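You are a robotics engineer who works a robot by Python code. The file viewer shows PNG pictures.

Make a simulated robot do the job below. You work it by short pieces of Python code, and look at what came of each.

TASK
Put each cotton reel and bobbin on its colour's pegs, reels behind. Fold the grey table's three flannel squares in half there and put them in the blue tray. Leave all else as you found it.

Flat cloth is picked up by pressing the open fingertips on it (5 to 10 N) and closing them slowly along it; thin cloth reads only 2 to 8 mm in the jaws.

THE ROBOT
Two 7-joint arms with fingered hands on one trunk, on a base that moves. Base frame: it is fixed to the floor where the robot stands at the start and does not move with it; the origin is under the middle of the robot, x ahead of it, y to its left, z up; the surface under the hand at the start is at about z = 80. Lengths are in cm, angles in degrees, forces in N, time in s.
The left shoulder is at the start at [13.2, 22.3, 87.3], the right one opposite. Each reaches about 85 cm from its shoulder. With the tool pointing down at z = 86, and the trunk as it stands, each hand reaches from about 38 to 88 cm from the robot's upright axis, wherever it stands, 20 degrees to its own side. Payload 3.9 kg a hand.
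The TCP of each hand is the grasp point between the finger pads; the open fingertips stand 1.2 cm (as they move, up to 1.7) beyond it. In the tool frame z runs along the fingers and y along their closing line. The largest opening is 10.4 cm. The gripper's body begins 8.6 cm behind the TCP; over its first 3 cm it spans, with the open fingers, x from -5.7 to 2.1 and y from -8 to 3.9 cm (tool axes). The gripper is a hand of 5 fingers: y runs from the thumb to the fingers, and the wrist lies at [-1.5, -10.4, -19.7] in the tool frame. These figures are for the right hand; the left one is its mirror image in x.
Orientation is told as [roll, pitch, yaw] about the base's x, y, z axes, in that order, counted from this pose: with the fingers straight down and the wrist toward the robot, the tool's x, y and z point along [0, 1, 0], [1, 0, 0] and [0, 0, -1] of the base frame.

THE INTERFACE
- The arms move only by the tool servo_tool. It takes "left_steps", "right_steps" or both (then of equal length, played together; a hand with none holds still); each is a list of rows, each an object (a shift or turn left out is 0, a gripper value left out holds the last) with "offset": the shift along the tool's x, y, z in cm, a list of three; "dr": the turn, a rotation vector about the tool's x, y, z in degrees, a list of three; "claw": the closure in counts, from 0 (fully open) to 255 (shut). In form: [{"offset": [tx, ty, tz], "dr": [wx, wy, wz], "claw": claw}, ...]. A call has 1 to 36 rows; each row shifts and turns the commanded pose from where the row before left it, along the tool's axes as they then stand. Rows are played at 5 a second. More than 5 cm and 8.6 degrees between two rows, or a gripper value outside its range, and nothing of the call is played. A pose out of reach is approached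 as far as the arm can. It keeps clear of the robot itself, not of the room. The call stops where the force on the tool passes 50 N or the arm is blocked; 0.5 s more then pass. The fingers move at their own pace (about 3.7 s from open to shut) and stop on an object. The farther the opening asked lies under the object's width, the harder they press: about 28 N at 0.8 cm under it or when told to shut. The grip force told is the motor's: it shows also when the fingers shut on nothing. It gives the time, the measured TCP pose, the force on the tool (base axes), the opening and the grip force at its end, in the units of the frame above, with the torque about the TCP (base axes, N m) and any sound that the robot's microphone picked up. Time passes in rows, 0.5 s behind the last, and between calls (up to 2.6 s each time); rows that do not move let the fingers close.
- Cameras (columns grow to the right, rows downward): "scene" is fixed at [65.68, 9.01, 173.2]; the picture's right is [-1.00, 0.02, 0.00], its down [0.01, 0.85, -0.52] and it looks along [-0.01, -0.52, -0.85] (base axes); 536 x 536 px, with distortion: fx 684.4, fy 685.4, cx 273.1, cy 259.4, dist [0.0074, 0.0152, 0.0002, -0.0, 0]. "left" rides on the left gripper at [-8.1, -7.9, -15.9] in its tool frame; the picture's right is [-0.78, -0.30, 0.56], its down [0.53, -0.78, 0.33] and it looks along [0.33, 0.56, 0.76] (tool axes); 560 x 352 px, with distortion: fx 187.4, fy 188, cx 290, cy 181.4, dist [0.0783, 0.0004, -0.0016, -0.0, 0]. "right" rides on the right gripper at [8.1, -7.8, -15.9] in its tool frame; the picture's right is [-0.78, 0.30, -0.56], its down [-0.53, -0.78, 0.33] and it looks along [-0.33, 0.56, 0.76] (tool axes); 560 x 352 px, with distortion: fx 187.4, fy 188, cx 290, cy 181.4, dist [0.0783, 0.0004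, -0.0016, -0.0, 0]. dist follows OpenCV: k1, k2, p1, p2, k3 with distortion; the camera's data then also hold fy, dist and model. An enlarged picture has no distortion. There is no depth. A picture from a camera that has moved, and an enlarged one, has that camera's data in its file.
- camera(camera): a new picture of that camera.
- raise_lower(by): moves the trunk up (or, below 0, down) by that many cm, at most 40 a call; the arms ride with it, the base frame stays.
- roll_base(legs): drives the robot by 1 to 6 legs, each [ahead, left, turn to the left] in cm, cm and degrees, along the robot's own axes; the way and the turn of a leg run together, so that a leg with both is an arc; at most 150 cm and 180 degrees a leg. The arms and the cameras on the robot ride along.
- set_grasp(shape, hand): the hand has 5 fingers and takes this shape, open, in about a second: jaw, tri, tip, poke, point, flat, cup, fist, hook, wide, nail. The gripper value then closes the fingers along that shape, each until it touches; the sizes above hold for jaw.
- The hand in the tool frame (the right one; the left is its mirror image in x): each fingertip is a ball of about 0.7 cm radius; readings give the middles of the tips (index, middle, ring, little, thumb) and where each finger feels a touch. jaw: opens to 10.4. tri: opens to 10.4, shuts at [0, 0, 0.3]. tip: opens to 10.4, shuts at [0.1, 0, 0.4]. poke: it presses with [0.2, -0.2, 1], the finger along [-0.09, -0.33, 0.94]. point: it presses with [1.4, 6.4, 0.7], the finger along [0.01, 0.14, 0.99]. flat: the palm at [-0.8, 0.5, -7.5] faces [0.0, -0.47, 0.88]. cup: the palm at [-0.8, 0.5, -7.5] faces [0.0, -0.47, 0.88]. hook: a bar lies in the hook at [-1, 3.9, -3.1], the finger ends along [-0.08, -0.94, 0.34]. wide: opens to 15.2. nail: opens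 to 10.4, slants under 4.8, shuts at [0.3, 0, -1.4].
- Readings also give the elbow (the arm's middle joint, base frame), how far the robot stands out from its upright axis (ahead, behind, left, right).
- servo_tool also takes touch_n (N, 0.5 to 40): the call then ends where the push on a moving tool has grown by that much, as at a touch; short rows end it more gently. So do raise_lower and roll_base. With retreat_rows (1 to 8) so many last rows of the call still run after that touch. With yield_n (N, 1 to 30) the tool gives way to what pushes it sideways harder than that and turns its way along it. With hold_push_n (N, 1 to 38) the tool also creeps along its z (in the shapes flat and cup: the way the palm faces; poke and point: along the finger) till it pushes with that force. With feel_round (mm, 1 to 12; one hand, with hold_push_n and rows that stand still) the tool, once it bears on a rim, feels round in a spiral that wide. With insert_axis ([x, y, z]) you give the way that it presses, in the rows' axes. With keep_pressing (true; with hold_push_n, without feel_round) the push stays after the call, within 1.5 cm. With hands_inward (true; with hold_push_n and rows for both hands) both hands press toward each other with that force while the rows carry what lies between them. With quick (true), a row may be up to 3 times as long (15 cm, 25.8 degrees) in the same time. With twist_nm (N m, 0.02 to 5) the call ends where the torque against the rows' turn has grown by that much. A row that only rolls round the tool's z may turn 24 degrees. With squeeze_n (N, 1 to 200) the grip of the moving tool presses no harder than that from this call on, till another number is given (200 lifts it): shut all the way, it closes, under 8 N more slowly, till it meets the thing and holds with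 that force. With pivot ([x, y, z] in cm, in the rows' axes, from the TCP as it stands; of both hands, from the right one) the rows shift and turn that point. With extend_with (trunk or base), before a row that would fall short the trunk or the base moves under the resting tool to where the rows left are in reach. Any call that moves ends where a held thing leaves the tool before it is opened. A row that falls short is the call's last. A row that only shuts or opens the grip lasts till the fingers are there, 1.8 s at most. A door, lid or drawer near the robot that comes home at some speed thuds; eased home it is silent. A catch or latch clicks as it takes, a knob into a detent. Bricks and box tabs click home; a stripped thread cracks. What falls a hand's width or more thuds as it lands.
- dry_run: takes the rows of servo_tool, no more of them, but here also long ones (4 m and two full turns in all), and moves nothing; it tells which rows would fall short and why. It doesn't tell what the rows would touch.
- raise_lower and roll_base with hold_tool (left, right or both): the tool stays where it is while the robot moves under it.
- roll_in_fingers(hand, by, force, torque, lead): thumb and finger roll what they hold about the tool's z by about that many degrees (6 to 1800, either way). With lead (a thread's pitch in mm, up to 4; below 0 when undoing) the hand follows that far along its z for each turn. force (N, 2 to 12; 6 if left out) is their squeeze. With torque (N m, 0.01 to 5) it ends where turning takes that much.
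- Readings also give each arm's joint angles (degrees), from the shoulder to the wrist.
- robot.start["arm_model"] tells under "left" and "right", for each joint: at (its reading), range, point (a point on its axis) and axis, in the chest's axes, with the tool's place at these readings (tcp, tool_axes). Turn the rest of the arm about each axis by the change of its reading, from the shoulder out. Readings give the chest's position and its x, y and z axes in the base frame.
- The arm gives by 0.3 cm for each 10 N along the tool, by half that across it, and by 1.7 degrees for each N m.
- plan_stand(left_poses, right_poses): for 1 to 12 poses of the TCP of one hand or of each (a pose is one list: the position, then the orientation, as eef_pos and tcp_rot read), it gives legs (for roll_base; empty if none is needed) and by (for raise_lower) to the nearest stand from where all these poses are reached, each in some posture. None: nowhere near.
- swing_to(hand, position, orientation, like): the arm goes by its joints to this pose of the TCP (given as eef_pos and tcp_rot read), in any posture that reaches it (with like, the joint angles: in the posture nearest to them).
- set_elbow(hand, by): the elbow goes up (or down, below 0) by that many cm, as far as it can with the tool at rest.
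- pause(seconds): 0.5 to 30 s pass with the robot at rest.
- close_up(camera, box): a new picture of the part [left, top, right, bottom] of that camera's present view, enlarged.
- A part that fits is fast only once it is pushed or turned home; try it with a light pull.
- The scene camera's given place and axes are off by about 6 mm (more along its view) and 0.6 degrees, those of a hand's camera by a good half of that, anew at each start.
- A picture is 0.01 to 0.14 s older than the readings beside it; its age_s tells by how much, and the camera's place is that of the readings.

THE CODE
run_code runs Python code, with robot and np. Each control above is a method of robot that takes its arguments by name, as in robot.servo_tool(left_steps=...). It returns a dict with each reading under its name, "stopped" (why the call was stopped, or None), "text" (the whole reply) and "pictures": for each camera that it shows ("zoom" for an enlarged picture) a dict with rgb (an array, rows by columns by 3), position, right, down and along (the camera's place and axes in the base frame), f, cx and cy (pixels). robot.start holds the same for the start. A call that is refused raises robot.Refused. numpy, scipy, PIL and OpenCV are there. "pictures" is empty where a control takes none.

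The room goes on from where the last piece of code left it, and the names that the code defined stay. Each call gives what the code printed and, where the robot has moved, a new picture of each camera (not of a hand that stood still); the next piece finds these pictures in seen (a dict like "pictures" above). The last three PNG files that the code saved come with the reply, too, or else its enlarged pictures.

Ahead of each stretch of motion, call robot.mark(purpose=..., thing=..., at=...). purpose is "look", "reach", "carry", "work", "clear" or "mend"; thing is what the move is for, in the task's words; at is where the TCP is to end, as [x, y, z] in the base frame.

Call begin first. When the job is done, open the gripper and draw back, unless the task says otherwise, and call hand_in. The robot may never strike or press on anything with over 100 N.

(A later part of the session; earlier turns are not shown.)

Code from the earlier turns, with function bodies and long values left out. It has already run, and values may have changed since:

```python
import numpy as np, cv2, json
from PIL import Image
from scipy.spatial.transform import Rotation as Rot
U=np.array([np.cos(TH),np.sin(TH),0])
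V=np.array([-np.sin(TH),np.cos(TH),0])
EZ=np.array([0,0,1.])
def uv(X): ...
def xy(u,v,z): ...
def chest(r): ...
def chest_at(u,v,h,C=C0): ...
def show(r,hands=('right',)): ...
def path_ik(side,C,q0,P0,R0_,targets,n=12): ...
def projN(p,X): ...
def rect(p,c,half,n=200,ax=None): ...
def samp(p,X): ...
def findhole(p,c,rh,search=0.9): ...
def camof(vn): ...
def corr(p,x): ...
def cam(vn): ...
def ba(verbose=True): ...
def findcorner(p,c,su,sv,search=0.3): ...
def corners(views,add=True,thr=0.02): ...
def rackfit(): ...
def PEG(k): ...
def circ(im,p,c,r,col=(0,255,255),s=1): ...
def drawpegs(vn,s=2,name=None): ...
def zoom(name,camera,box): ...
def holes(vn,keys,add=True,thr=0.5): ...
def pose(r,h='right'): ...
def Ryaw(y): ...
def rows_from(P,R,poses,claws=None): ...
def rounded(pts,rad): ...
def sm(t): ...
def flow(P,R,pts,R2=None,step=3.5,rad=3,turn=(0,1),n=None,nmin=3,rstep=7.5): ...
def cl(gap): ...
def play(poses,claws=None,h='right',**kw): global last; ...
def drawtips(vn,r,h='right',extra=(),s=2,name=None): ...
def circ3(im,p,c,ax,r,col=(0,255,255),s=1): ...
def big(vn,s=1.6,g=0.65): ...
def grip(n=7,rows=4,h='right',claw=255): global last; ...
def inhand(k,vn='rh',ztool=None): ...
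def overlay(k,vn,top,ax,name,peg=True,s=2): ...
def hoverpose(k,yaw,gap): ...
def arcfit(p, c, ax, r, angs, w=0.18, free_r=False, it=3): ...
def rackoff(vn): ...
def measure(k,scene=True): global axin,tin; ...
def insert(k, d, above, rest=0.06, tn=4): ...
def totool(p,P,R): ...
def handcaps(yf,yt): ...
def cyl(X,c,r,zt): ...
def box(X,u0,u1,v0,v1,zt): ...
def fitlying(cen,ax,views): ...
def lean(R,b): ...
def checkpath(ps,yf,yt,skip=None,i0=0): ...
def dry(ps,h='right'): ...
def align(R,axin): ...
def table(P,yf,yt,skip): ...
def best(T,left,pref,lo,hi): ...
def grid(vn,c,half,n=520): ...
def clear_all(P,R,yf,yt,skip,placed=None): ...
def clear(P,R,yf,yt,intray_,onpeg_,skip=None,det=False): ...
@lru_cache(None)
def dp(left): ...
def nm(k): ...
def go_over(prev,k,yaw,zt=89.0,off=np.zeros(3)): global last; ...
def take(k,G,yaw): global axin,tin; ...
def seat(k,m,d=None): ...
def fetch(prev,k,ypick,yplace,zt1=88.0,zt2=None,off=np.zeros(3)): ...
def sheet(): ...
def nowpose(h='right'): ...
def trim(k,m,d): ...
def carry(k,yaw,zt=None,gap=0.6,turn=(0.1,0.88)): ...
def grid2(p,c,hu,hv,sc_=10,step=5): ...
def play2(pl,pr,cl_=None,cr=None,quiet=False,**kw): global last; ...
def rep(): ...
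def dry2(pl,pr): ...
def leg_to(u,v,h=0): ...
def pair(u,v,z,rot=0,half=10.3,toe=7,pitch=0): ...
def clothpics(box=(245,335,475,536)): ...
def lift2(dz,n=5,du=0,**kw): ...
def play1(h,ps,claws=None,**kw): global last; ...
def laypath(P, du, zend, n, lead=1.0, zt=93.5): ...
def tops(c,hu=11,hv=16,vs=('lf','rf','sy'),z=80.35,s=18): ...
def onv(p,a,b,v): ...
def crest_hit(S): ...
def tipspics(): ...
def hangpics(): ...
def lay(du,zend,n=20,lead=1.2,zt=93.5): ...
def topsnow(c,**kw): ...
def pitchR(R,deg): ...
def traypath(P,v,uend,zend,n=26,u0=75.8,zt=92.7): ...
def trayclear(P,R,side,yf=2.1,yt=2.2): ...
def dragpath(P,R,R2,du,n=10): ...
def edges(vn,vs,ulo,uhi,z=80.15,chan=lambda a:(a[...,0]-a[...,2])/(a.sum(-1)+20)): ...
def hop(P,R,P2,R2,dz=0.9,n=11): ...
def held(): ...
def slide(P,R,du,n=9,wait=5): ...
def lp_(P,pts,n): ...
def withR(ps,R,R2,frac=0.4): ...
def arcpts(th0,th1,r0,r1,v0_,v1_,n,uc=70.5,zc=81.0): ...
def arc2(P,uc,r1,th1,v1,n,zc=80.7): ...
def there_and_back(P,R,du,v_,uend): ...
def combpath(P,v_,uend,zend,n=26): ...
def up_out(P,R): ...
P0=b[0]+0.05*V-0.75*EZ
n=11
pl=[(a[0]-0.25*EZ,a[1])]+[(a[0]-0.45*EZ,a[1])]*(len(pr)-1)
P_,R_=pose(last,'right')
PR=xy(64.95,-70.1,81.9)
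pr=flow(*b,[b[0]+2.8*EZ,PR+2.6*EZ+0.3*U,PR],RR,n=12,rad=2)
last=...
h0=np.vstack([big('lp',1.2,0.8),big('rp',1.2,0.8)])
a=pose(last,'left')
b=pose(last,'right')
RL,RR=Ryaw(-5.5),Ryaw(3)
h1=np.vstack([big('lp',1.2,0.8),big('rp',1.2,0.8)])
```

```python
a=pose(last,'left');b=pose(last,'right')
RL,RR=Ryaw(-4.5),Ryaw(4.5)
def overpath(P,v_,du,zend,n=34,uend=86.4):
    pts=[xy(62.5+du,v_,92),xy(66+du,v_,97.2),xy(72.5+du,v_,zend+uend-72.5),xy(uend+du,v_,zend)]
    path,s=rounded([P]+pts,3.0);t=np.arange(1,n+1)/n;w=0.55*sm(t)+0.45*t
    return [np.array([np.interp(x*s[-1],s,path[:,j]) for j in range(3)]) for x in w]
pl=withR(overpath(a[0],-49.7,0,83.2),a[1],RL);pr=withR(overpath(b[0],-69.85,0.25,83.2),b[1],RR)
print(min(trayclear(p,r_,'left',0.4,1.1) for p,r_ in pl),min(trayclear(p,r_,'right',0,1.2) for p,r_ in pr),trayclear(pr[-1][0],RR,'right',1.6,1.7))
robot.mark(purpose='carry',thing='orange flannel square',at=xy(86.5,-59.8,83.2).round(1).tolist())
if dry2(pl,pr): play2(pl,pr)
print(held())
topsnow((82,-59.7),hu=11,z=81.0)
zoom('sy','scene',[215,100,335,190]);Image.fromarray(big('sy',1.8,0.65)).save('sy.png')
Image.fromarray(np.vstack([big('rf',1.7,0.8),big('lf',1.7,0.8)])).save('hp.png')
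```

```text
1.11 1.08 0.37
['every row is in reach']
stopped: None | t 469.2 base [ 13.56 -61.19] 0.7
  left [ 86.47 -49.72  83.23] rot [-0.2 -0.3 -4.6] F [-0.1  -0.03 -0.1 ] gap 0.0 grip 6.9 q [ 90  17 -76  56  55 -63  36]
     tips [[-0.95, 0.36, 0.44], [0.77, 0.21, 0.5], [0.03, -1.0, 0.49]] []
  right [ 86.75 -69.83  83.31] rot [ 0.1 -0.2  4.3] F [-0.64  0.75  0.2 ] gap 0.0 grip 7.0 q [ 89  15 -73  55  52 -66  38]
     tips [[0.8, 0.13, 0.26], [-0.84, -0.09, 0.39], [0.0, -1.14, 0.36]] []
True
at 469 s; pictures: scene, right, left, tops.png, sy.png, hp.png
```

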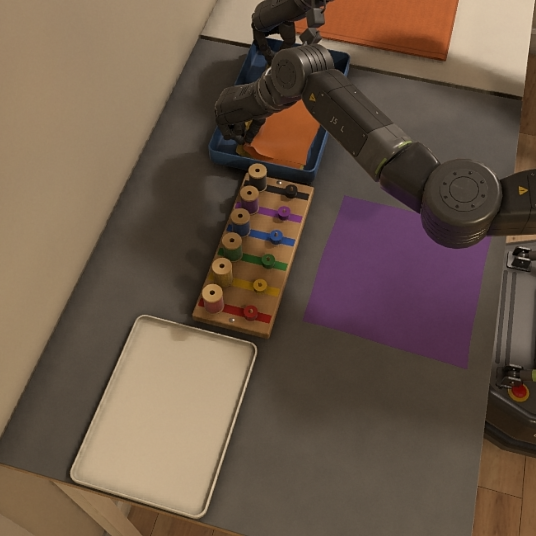

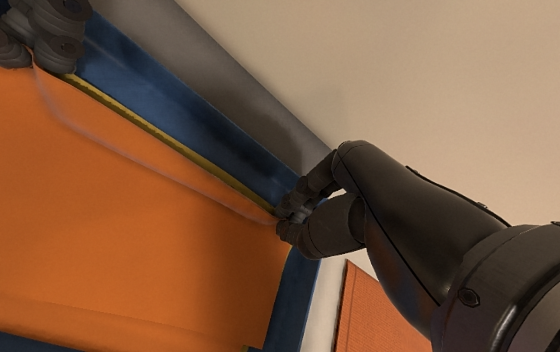

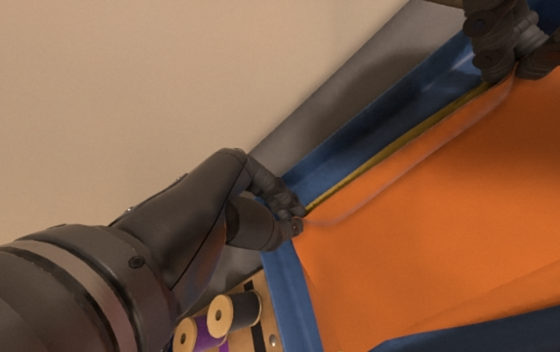

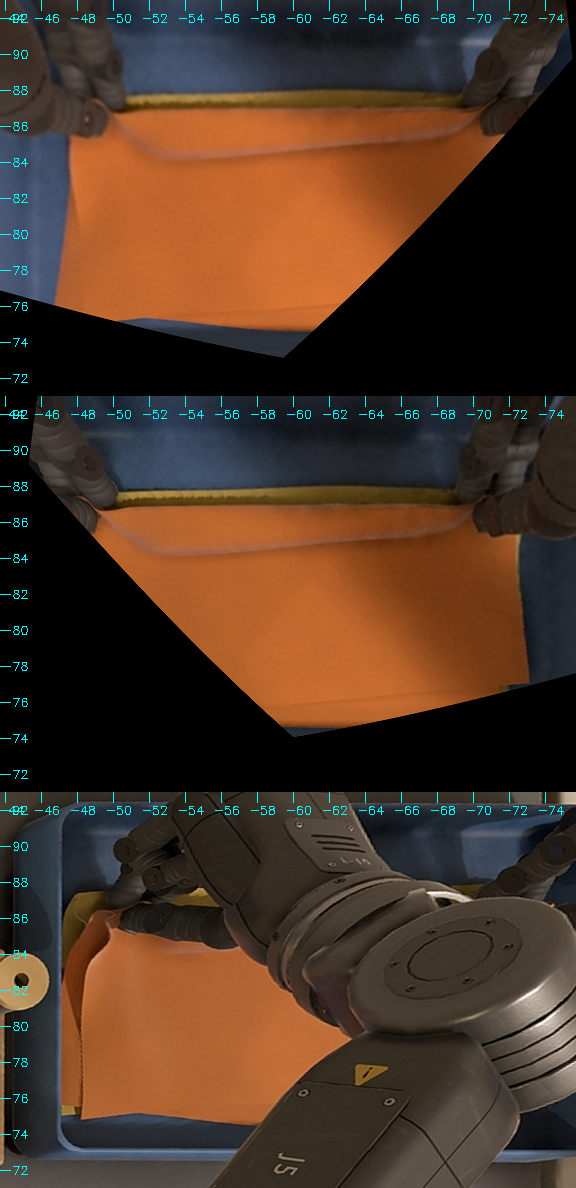

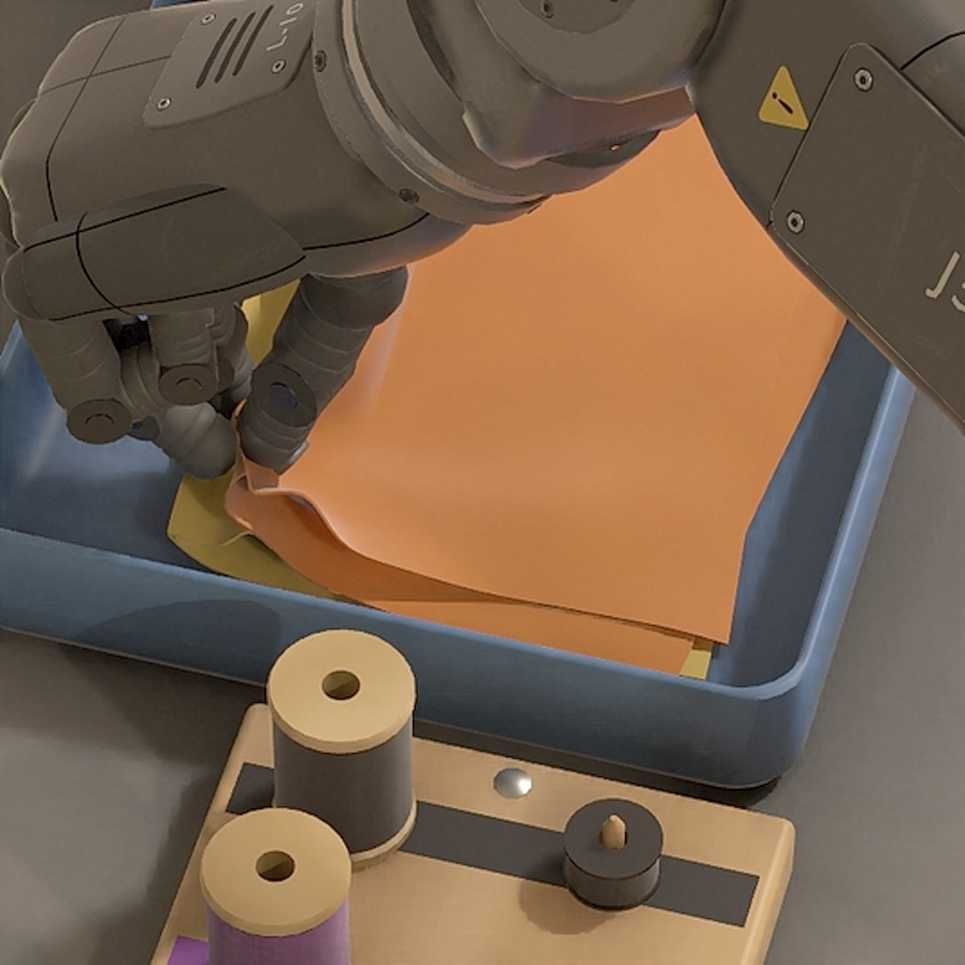

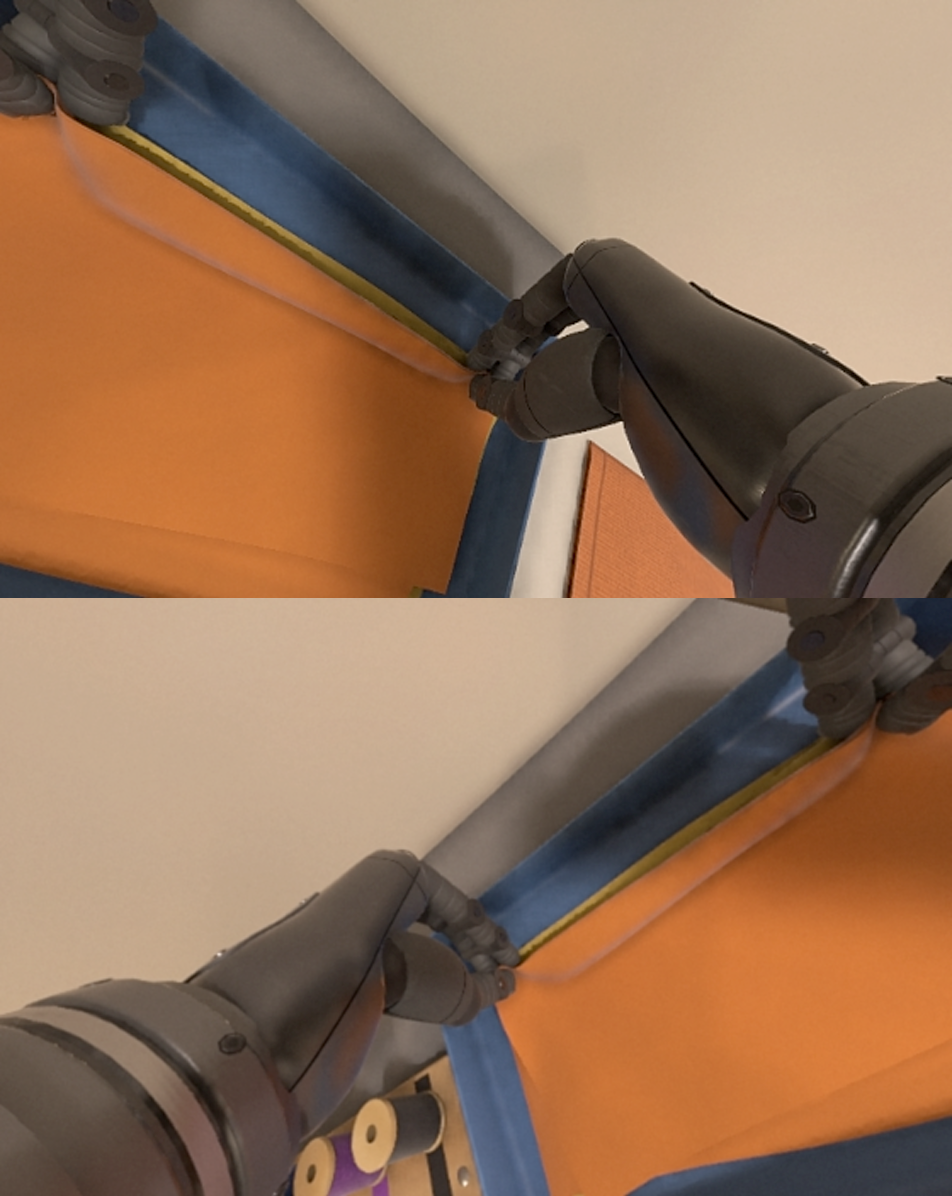

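```python
a=pose(last,'left');b=pose(last,'right')
robot.mark(purpose='clear',thing='orange flannel square',at=xy(72,-59.8,89).round(1).tolist())
def up_back(P,R,v_): return [(P+(0.1*EZ-0.08*U)*i,R) for i in range(1,4)]+flow(P+0.3*EZ-0.24*U,R,[P+5.5*EZ-0.5*U,xy(74,v_,89)],n=11,rad=3.5)
cs=[212]+[None]*5+[186]+[None]*7
play2(up_back(*a,-49.5),up_back(*b,-70.1),cs,cs)
topsnow((82,-59.7),hu=11,z=81.0)
zoom('sy','scene',[200,30,360,190]);Image.fromarray(big('sy',1.8,0.75)).save('sy.png')
Image.fromarray(np.vstack([big('rf',1.7,0.8),big('lf',1.7,0.8)])).save('hp.png')
```

```text
stopped: None | t 472.3 base [ 13.56 -61.19] 0.7
  left [ 73.96 -49.47  89.07] rot [-0.2 -0.4 -4.5] F [-0.3   0.33  0.3 ] gap 2.64 grip 0.0 q [ 92  33 -74  96  54 -81  55]
     tips [[-0.95, 2.13, 0.35], [0.88, 2.14, 0.36], [-0.07, -2.13, 0.26]] []
  right [ 73.94 -70.16  89.02] rot [ 0.1 -0.3  4.2] F [-0.03  0.1  -0.1 ] gap 2.71 grip 0.1 q [ 91  31 -73  96  52 -84  58]
     tips [[0.9, 2.07, 0.33], [-0.84, 2.13, 0.42], [0.03, -2.23, 0.3]] []
at 472 s; pictures: scene, right, left, tops.png, sy.png, hp.png
```

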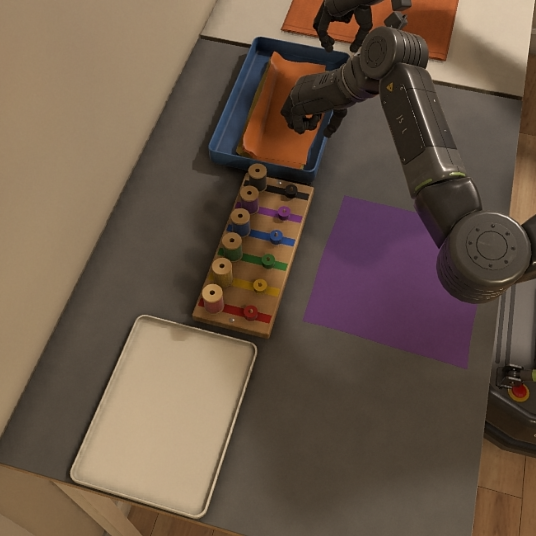

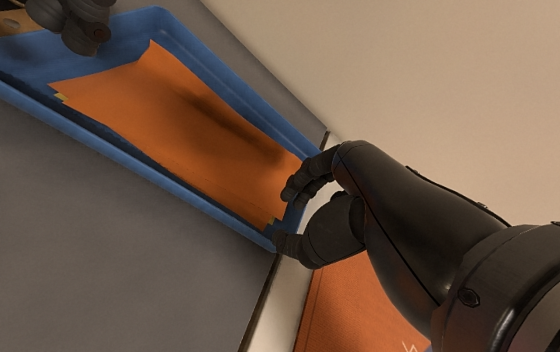

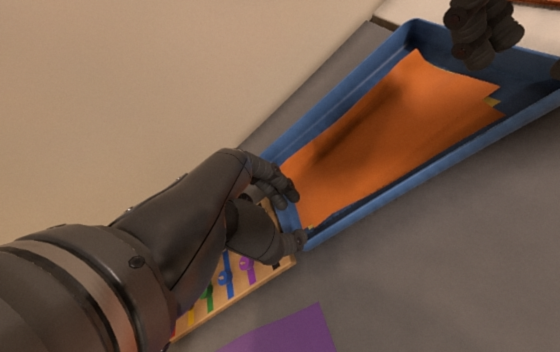

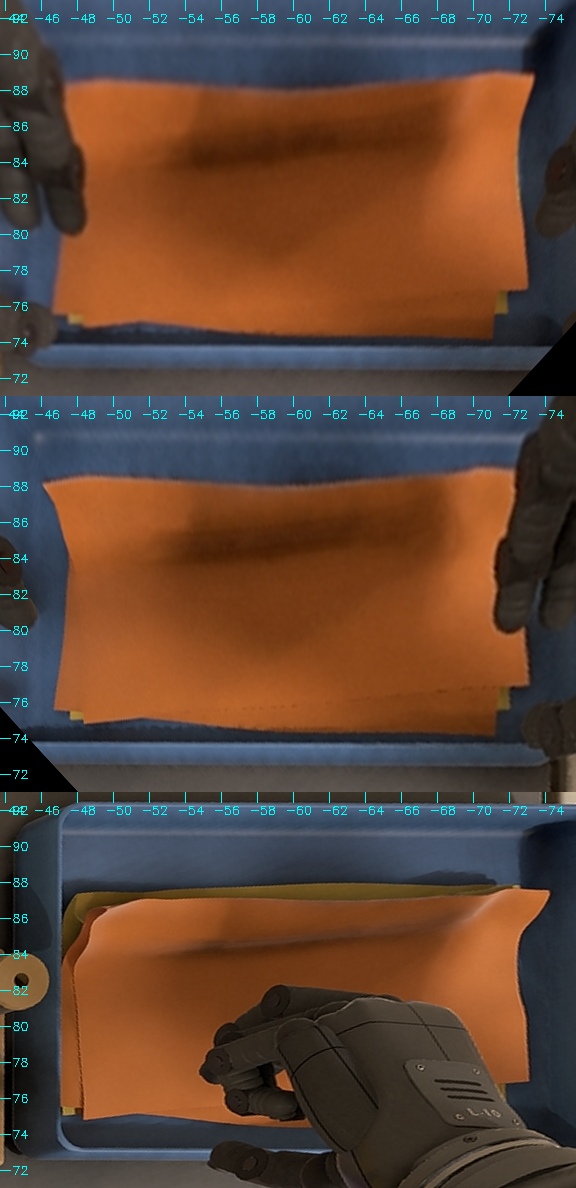

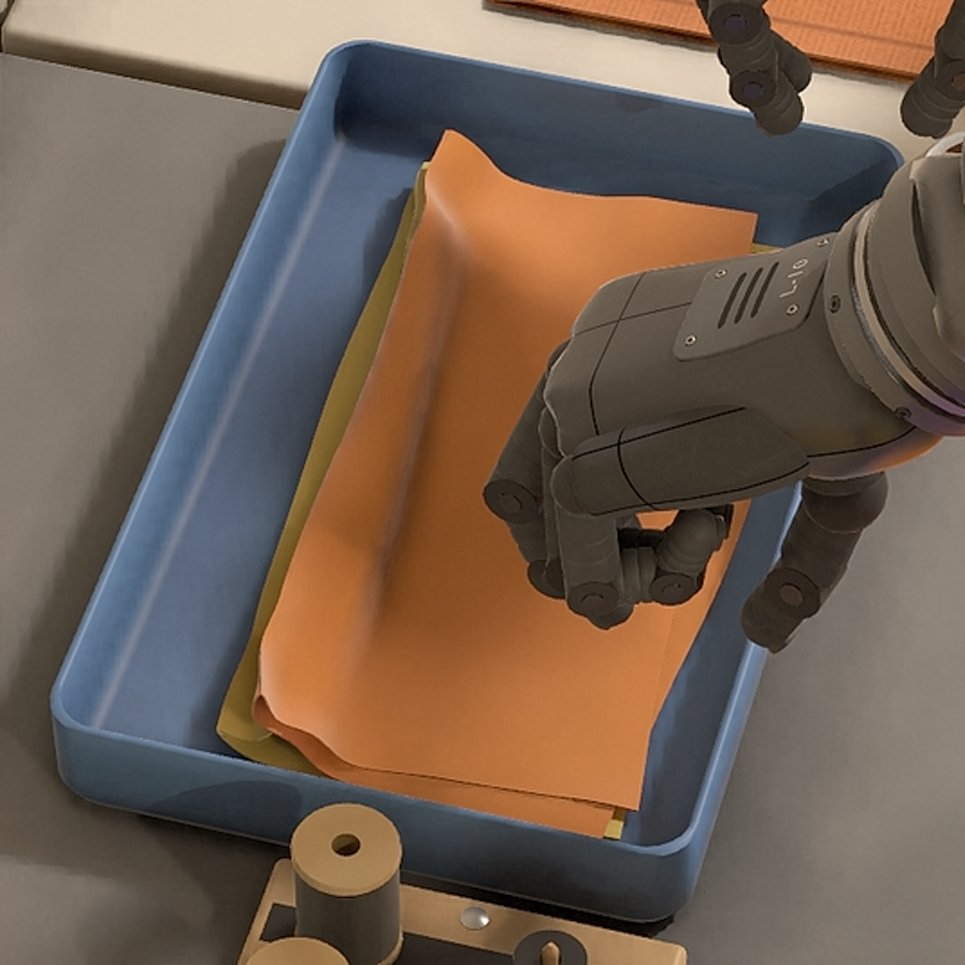

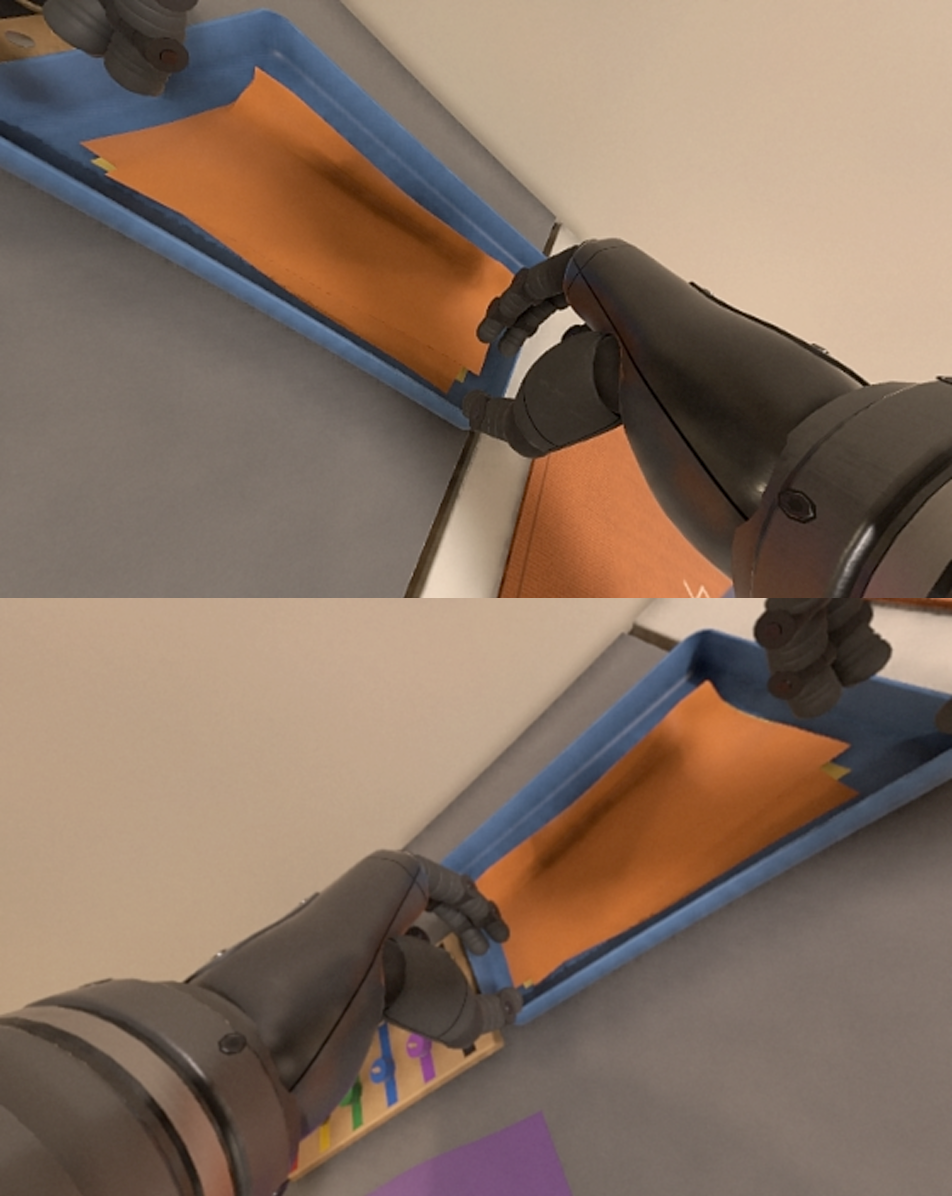

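```python
zoom('rp','right',[235,185,315,255]);zoom('lp','left',[455,65,535,135])
ims=[(255*(grid2(cam(vn),xy(76.5,-71.5,80.6),3.5,3.5,90,1)/255.)**0.7).astype(np.uint8) for vn in ('rp','lp')]
Image.fromarray(np.hstack(ims)).save('cor.png')
def rollR(R,deg): return Rot.from_rotvec(-np.radians(deg)*U).as_matrix()@R   # + : wrist to the left
print(uv(rollR(Ryaw(0),15)@np.array([0,0,-10.])))
res=[]
for yt in (2.2,3,3.6,4.3):
  for yw in (5,10,15,20,30,40):
    for pt in (4,8,12,16):
      for rl in (0,5,10,15,20,25):
        R_=rollR(pitchR(Ryaw(yw),pt),rl);t_=R_@np.array([0,-yt,0.3])
        c=[];fz=[]
        for tp in (xy(77.3,-72.85,81.3),xy(75.1,-72.1,81.3)):
            P_=tp-t_;c.append(trayclear(P_,R_,'right',yt-0.1,yt))
            F_=[uv(P_+R_@np.array([x_,yt-0.1,0.42])) for x_ in (0.9,-0.9)];fz.append(min(f[2] for f in F_)-0.72);fu=max(f[0] for f in F_) if len(c)==1 else fu
        if min(fz)>81.75+max(0,fu-83.8)*0.6: res.append((min(c),yt,yw,pt,rl,round(min(fz),2),round(fu,1),c))
res.sort(key=lambda r:-(min(r[0],0.35)-0.002*(r[2]+r[3]+r[4])))
for r_ in res[:12]: print(r_)
```

```text
[0.   2.59 9.66]
(0.07, 4.3, 40, 16, 0, np.float64(82.1), np.float64(84.1), [0.07, 0.21])
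(-0.07, 3.6, 30, 16, 0, np.float64(82.04), np.float64(83.7), [0.02, -0.07])
(-0.11, 3.6, 20, 16, 0, np.float64(82.22), np.float64(84.0), [0.1, -0.11])
(-0.07, 3.6, 40, 16, 0, np.float64(81.8), np.float64(83.1), [-0.07, -0.02])
(-0.15, 3.6, 5, 16, 0, np.float64(82.39), np.float64(84.2), [0.23, -0.15])
(-0.14, 3.6, 10, 16, 0, np.float64(82.35), np.float64(84.2), [0.19, -0.14])
(-0.13, 3.6, 15, 16, 0, np.float64(82.29), np.float64(84.1), [0.15, -0.13])
(-0.11, 3.6, 20, 16, 5, np.float64(81.93), np.float64(84.0), [0.23, -0.11])
(-0.15, 3.6, 5, 16, 5, np.float64(82.25), np.float64(84.2), [0.37, -0.15])
(-0.14, 3.6, 10, 16, 5, np.float64(82.16), np.float64(84.2), [0.32, -0.14])
(-0.13, 3.6, 15, 16, 5, np.float64(82.05), np.float64(84.1), [0.27, -0.13])
(-0.16, 3.6, 5, 16, 10, np.float64(82.1), np.float64(84.2), [0.49, -0.16])
at 472 s; pictures: cor.png
```

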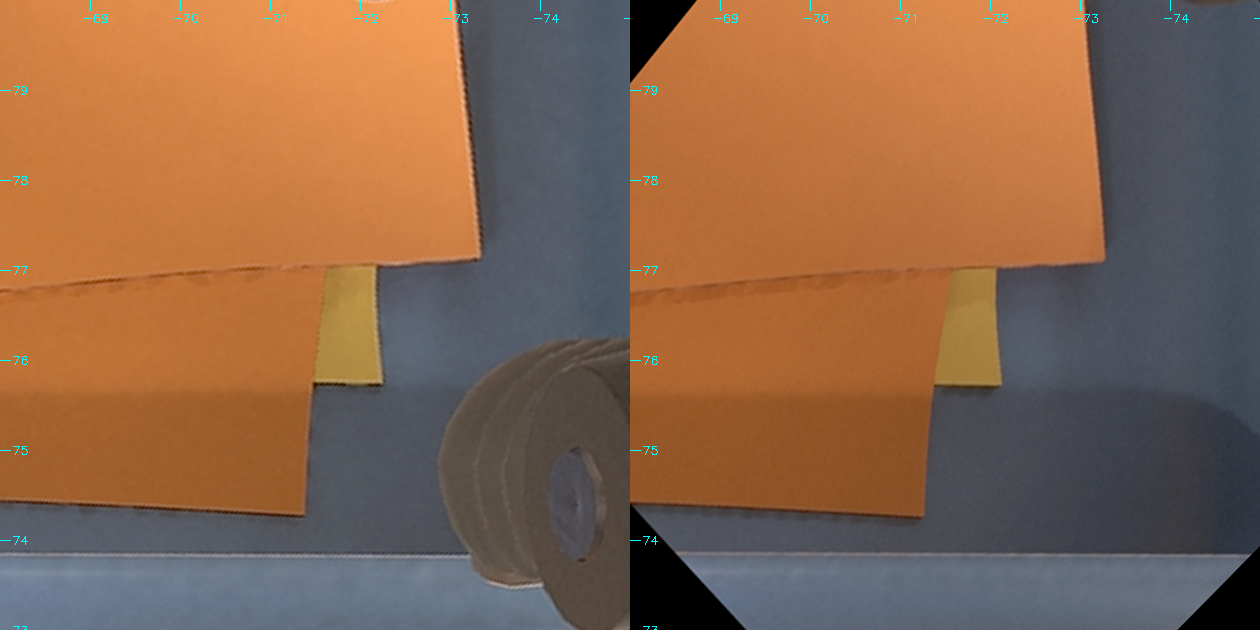

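```python
RR=rollR(pitchR(Ryaw(10),14),8);t_=RR@np.array([0,-3.6,0.3])
T0=xy(77.2,-72.88,81.3);T1=xy(75.5,-72.1,81.3)
print([trayclear(T-t_,RR,'right',3.5,3.6) for T in (T0,T1,T0+EZ)],[uv(T0-t_+RR@np.array([x_,3.5,0.42])) for x_ in (0.9,-0.9)])
b=pose(last,'right');PR=T0+0.9*EZ-t_
pr=flow(*b,[PR+4.5*EZ+0.3*V,PR],RR,n=11,rad=2.5,turn=(0,0.65))
print([trayclear(p,r_,'right',3.5,3.6) for p,r_ in pr])
robot.mark(purpose='reach',thing='orange flannel square',at=PR.round(1).tolist())
t=robot.dry_run(right_steps=rows_from(*b,pr))['text'];print(t[:200])
if t.startswith('every row'): play1('right',pr,[119]+[None]*10)
P_,R_=pose(last,'right');print('thumb',uv(P_+R_@np.array(last['right_fingertips'][4])))
zoom('rp','right',[205,170,345,300]);Image.fromarray(big('rp',2,0.75)).save('rp.png')
zoom('sy','scene',[280,30,370,120]);Image.fromarray(big('sy',1.6,0.65)).save('sy.png')
```

```text
[0.37, 0.35, 0.37] [array([ 83.86, -70.57,  82.53]), array([ 84.17, -72.31,  82.85])]
[4.54, 4.09, 3.57, 3.19, 3.23, 2.61, 1.49, 0.69, 0.55, 0.4, 0.37]
every row is in reach
right fingertips at the last pose, as now bent (base frame): [[59.3, -91.1, 83.1], [59.1, -92.8, 83.5], [55.1, -93.0, 88.9], [54.7, -94.1, 89.7], [55.0, -91.7, 82.5]]
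stopped: None | t 474.8 base [ 13.56 -61.19] 0.7
  left [ 73.98 -49.5   89.06] rot [-0.2 -0.3 -4.6] F [-0.26  0.55  0.3 ] gap 2.64 grip 0.0 q [ 92  33 -74  96  54 -81  55]
     tips [[-0.95, 2.13, 0.35], [0.88, 2.14, 0.36], [-0.07, -2.13, 0.26]] []
  right [ 80.6  -72.09  83.23] rot [-10.6 -12.2  12.3] F [-0.12  0.07  0.1 ] gap 5.31 grip 0.1 q [ 87  30 -80  89  34 -67  52]
     tips [[0.9, 3.57, 0.34], [-0.74, 3.51, 0.46], [-0.02, -3.52, 0.29]] []
thumb [ 77.31 -72.88  82.21]
at 475 s; pictures: scene, right, rp.png, sy.png
```

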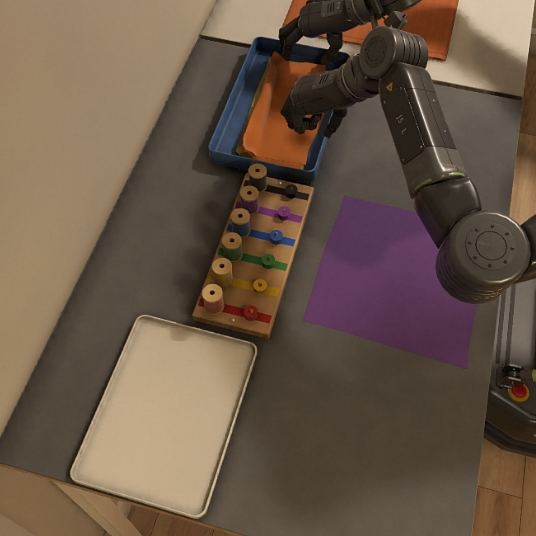

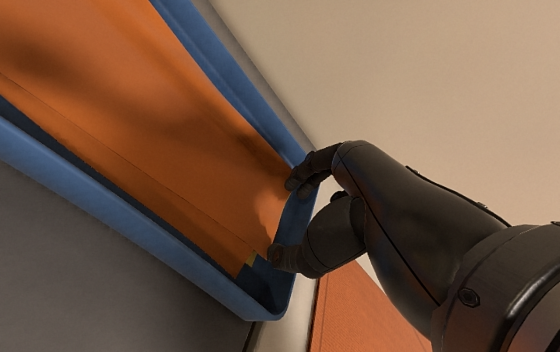

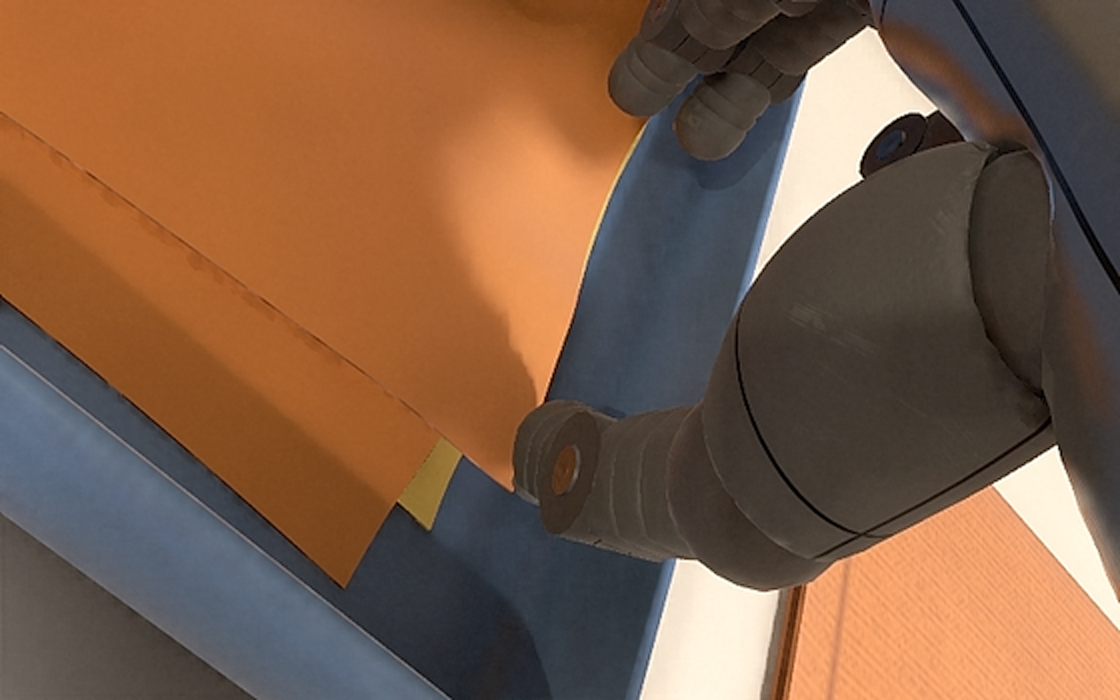

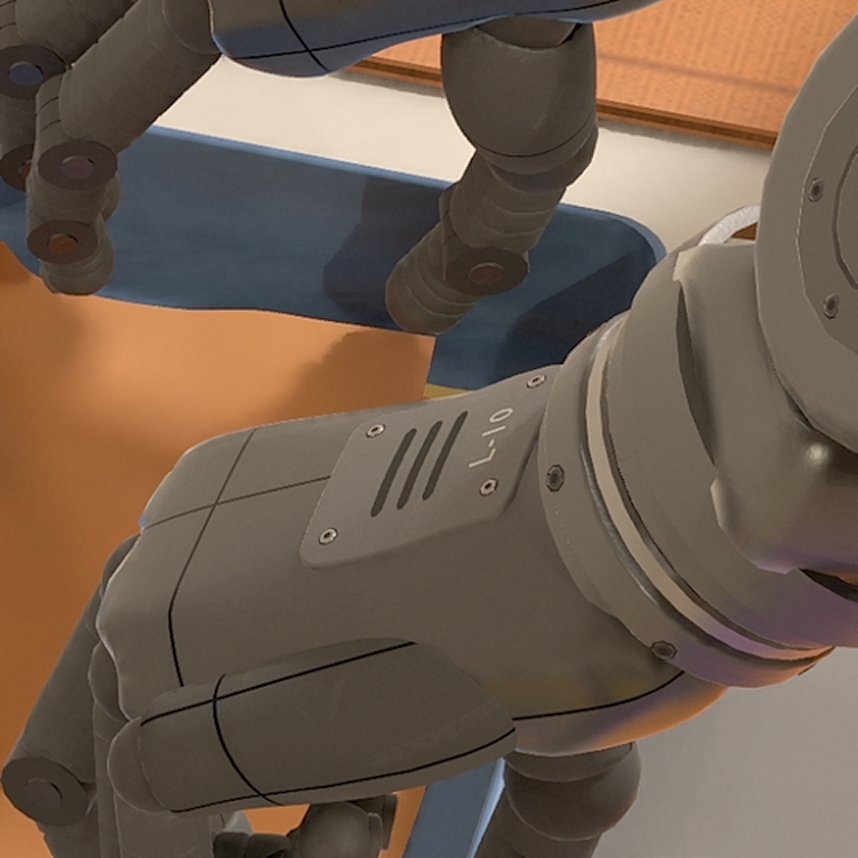

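```python
b=pose(last,'right')
P0=b[0]-0.7*EZ-0.15*U+0.05*V;n=9;D=-1.75*U+0.75*V
pr=[(b[0]-0.35*EZ-0.1*U,b[1]),(P0,b[1])]+[(P0,b[1])]*4+[(P0+D*(0.5*sm(i/n)+0.5*i/n),b[1]) for i in range(1,n+1)]
robot.mark(purpose='work',thing='orange flannel square',at=(P0+D).round(1).tolist())
play1('right',pr,hold_push_n=2.5)
P_,R_=pose(last,'right');print('thumb',uv(P_+R_@np.array(last['right_fingertips'][4])))
zoom('rp','right',[205,170,345,300]);Image.fromarray(big('rp',2,0.75)).save('rp.png')
topsnow((82,-59.7),hu=11,z=80.8,vs=('lf','rf'))
```

```text
stopped: None | t 478.1 base [ 13.56 -61.19] 0.7
  left [ 73.97 -49.49  89.05] rot [-0.2 -0.3 -4.6] F [-0.47  0.18  0.2 ] gap 2.64 grip 0.0 q [ 92  33 -74  96  54 -81  55]
     tips [[-0.95, 2.13, 0.35], [0.88, 2.14, 0.36], [-0.07, -2.13, 0.26]] []
  right [ 78.86 -71.32  82.44] rot [-10.6 -12.2  12.3] F [ 1.42 -0.21  4.3 ] gap 5.64 grip 0.1 q [ 85  31 -80  93  32 -70  54]
     tips [[0.9, 3.57, 0.34], [-0.74, 3.51, 0.46], [0.06, -3.59, 0.33]] ['right_touch: [-, -, -, -, [0.45, -3.98, 1.11]]']
thumb [ 75.5  -72.06  81.35]
at 478 s; pictures: scene, right, rp.png, tops.png
```

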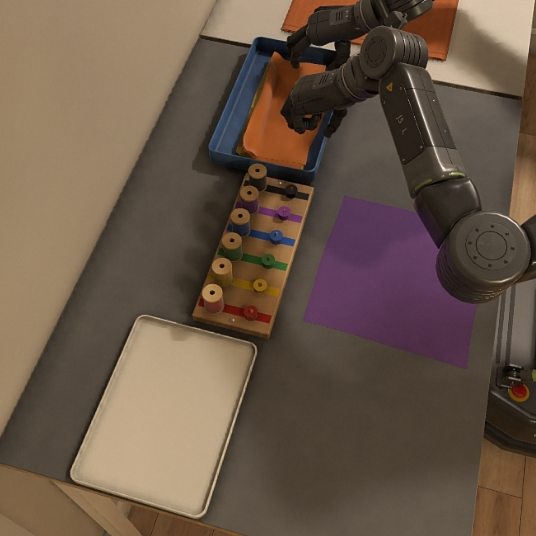

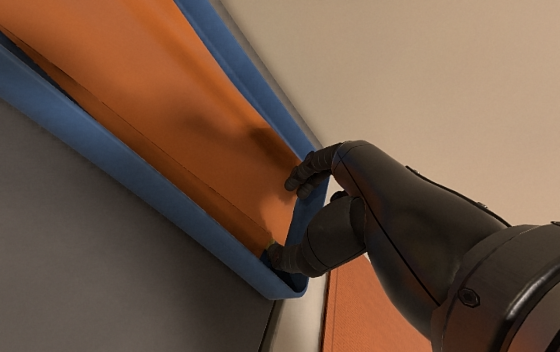

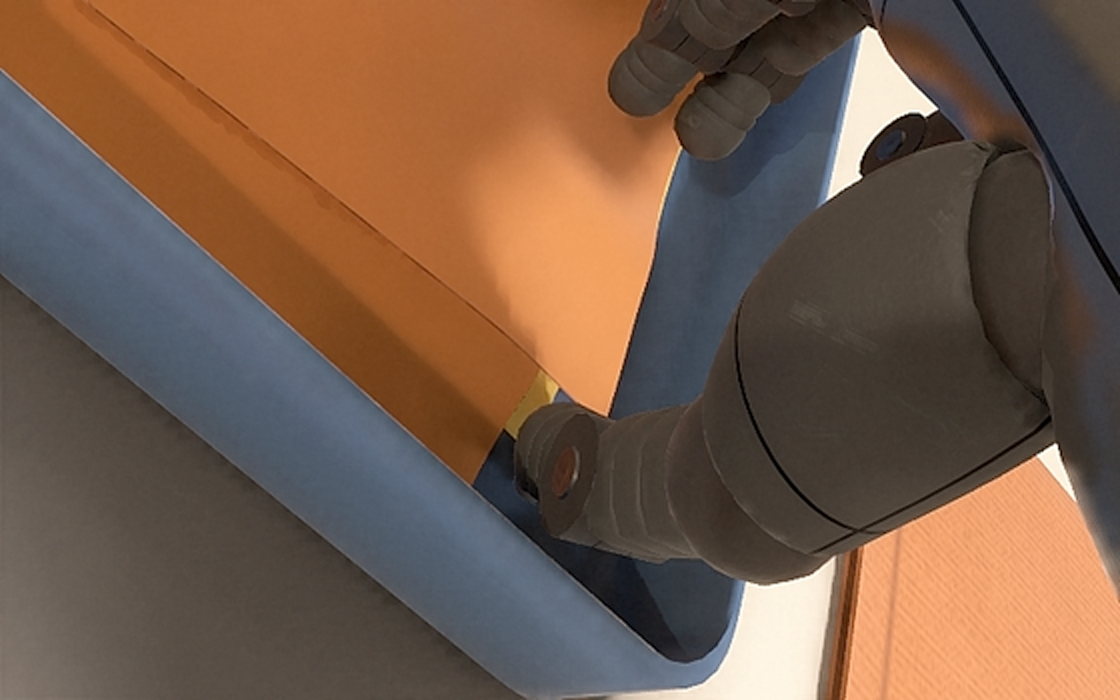

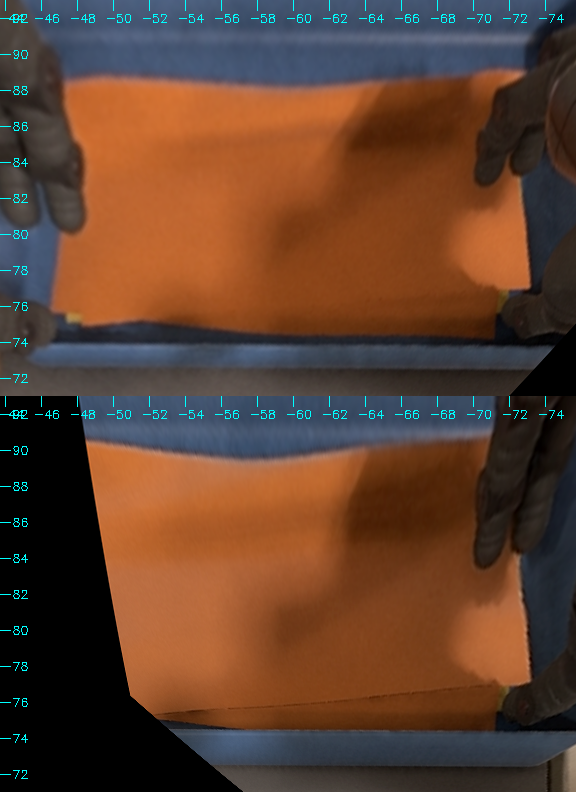

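```python
b=pose(last,'right');tt=b[1]@np.array(last['right_fingertips'][4])
P0=xy(77.85,-72.92,81.5)-tt
robot.mark(purpose='mend',thing='orange flannel square',at=(xy(75.5,-72.15,81.35)-tt).round(1).tolist())
pr=flow(*b,[b[0]+0.9*EZ+0.2*U,P0+0.75*EZ,P0],n=7,rad=0.7)
print([trayclear(p,r_,'right',3.5,3.6) for p,r_ in pr])
play1('right',pr)
b=pose(last,'right');n=11;D=-2.35*U+0.75*V
pr=[b]*4+[(b[0]+D*(0.5*sm(i/n)+0.5*i/n),b[1]) for i in range(1,n+1)]
play1('right',pr,hold_push_n=2.5)
P_,R_=pose(last,'right');print('thumb',uv(P_+R_@np.array(last['right_fingertips'][4])))
zoom('rp','right',[205,170,345,300]);Image.fromarray(big('rp',2,0.75)).save('rp.png')
topsnow((82,-59.7),hu=11,z=80.8,vs=('lf','rf'))
```

```text
[0.46, 0.7, 0.89, 0.61, 0.36, 0.27, 0.27]
stopped: None | t 479.7 base [ 13.56 -61.19] 0.7
  left [ 73.97 -49.5   89.08] rot [-0.2 -0.3 -4.6] F [-0.37  0.2   0.1 ] gap 2.64 grip 0.0 q [ 92  33 -74  96  54 -81  55]
     tips [[-0.95, 2.13, 0.35], [0.88, 2.14, 0.36], [-0.07, -2.13, 0.26]] []
  right [ 81.09 -72.12  82.47] rot [-10.5 -12.2  12.3] F [-0.9   0.57  2.6 ] gap 5.68 grip 0.1 q [ 85  30 -80  88  34 -66  51]
     tips [[0.9, 3.57, 0.34], [-0.74, 3.51, 0.46], [0.06, -3.59, 0.33]] ['right_touch: [-, -, -, -, [0.46, -4.02, 1.25]]']
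stopped: None | t 483.1 base [ 13.56 -61.19] 0.7
  left [ 73.95 -49.49  89.06] rot [-0.2 -0.3 -4.6] F [-0.25  0.14  0.3 ] gap 2.64 grip 0.0 q [ 92  33 -74  96  54 -81  55]
     tips [[-0.95, 2.13, 0.35], [0.88, 2.14, 0.36], [-0.07, -2.13, 0.26]] []
  right [ 78.89 -71.47  82.46] rot [-10.6 -12.2  12.3] F [1.65 0.07 5.2 ] gap 5.68 grip 0.0 q [ 84  31 -79  93  32 -70  54]
     tips [[0.9, 3.57, 0.34], [-0.74, 3.51, 0.46], [0.06, -3.59, 0.33]] ['right_touch: [-, -, -, -, [0.32, -4.02, 1.22]]']
thumb [ 75.53 -72.2   81.37]
at 483 s; pictures: scene, rp.png, tops.png
```

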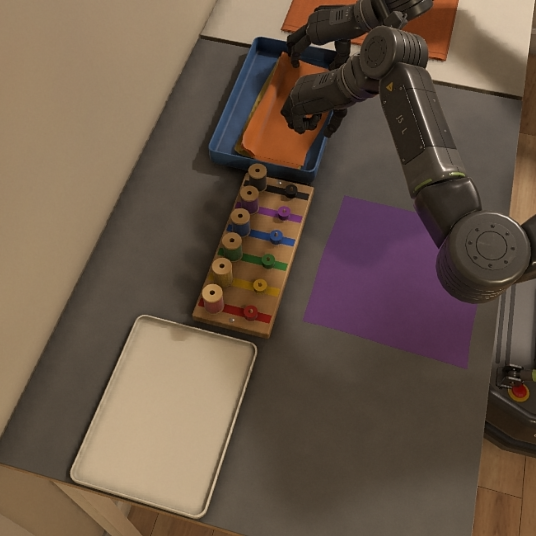

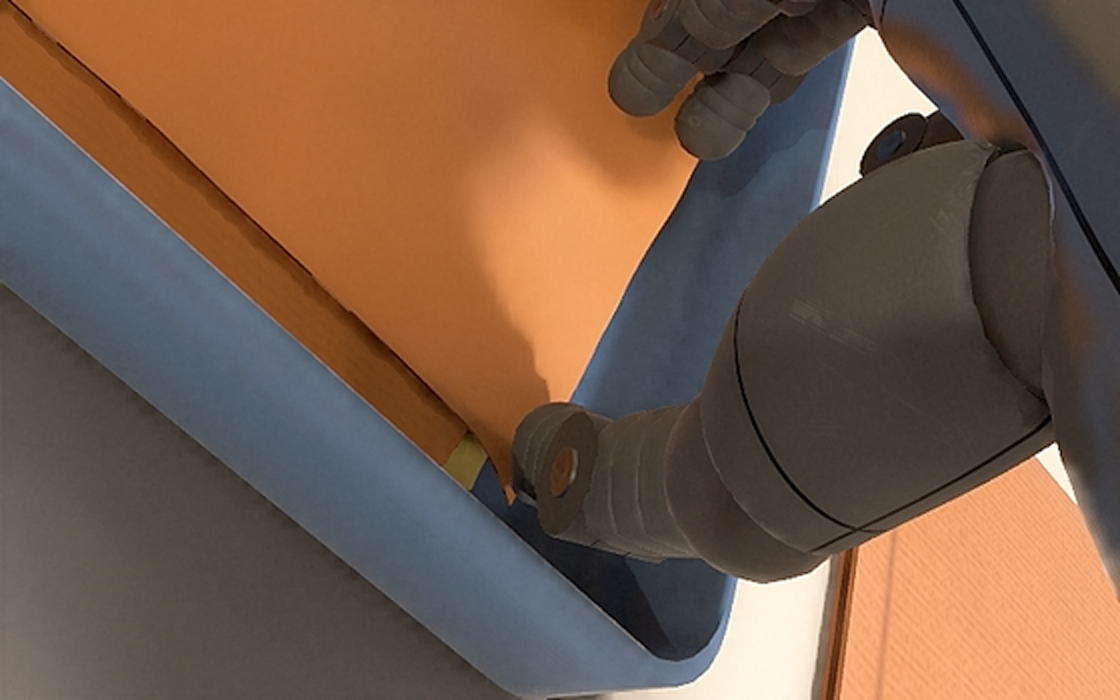

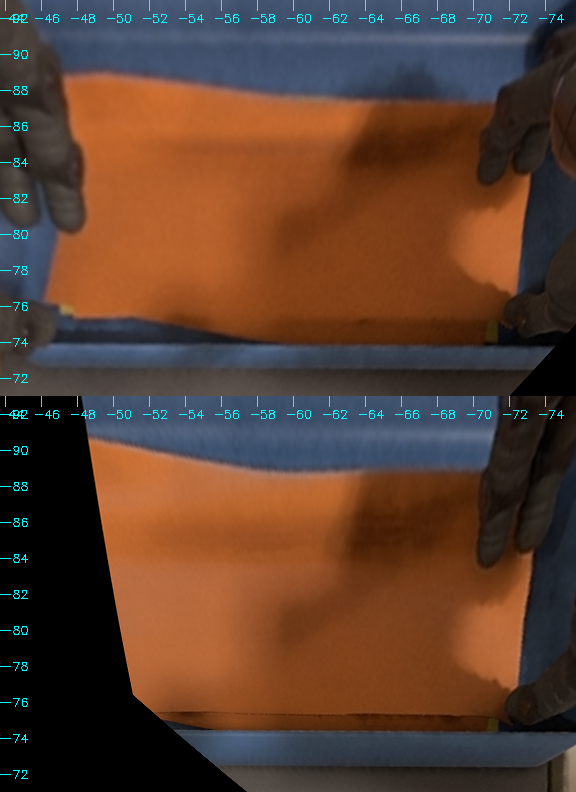

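```python
a=pose(last,'left');b=pose(last,'right')
(PL,RL),(PR,RR)=pair(58,-60.5,86,-2.0,10.3,4)
pl=[a]*3+flow(*a,[PL+3*EZ+6*U,PL],RL,n=13,rad=4)
pr=flow(*b,[b[0]+6*EZ+0.5*U+0.4*V,xy(66,-70.9,89),PR],RR,n=16,rad=3.5,turn=(0.3,0.95))
print([trayclear(p,r_,'right',3.5,3.6) for p,r_ in pr])
robot.mark(purpose='clear',thing='orange flannel square',at=((PL+PR)/2).round(1).tolist())
if dry2(pl,pr): play2(pl,pr,[None]*5+[180]+[None]*10,[None]*5+[180]+[None]*10)
zoom('sy','scene',[200,30,360,190]);Image.fromarray(big('sy',1.8,0.75)).save('sy.png')
Image.fromarray((255*(grid2(cam('sy'),xy(82,-59.7,80.9),11,17,28,2)/255.)**0.75).astype(np.uint8)).save('tops.png')
zoom('sp','scene',[285,45,360,120]);Image.fromarray(big('sp',1.6,0.6)).save('sp.png')
```

```text
[0.47, 0.67, 1.28, 2.08, 2.86, 3.12, 4.22, 4.6, 4.63, 5.33, 6.36, 7.57, 8.53, 9.41, 10.02, 10.24]
['every row is in reach']
stopped: None | t 486.7 base [ 13.56 -61.19] 0.7
  left [ 58.36 -50.2   86.04] rot [ 0.  0. -6.] F [-0.24  0.45  0.2 ] gap 2.9 grip 0.1 q [ 87  42 -75 130  50 -93  76]
     tips [[-0.91, 2.24, 0.36], [0.94, 2.22, 0.38], [0.01, -2.29, 0.3]] []
  right [ 57.53 -70.79  85.69] rot [-0.2 -0.1  2.2] F [0.3 0.4 0.1] gap 3.07 grip 0.2 q [  83   39  -72  132   47 -101   80]
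     tips [[0.87, 2.31, 0.41], [-0.79, 2.22, 0.39], [0.02, -2.28, 0.26]] []
at 487 s; pictures: scene, right, left, sy.png, tops.png, sp.png
```

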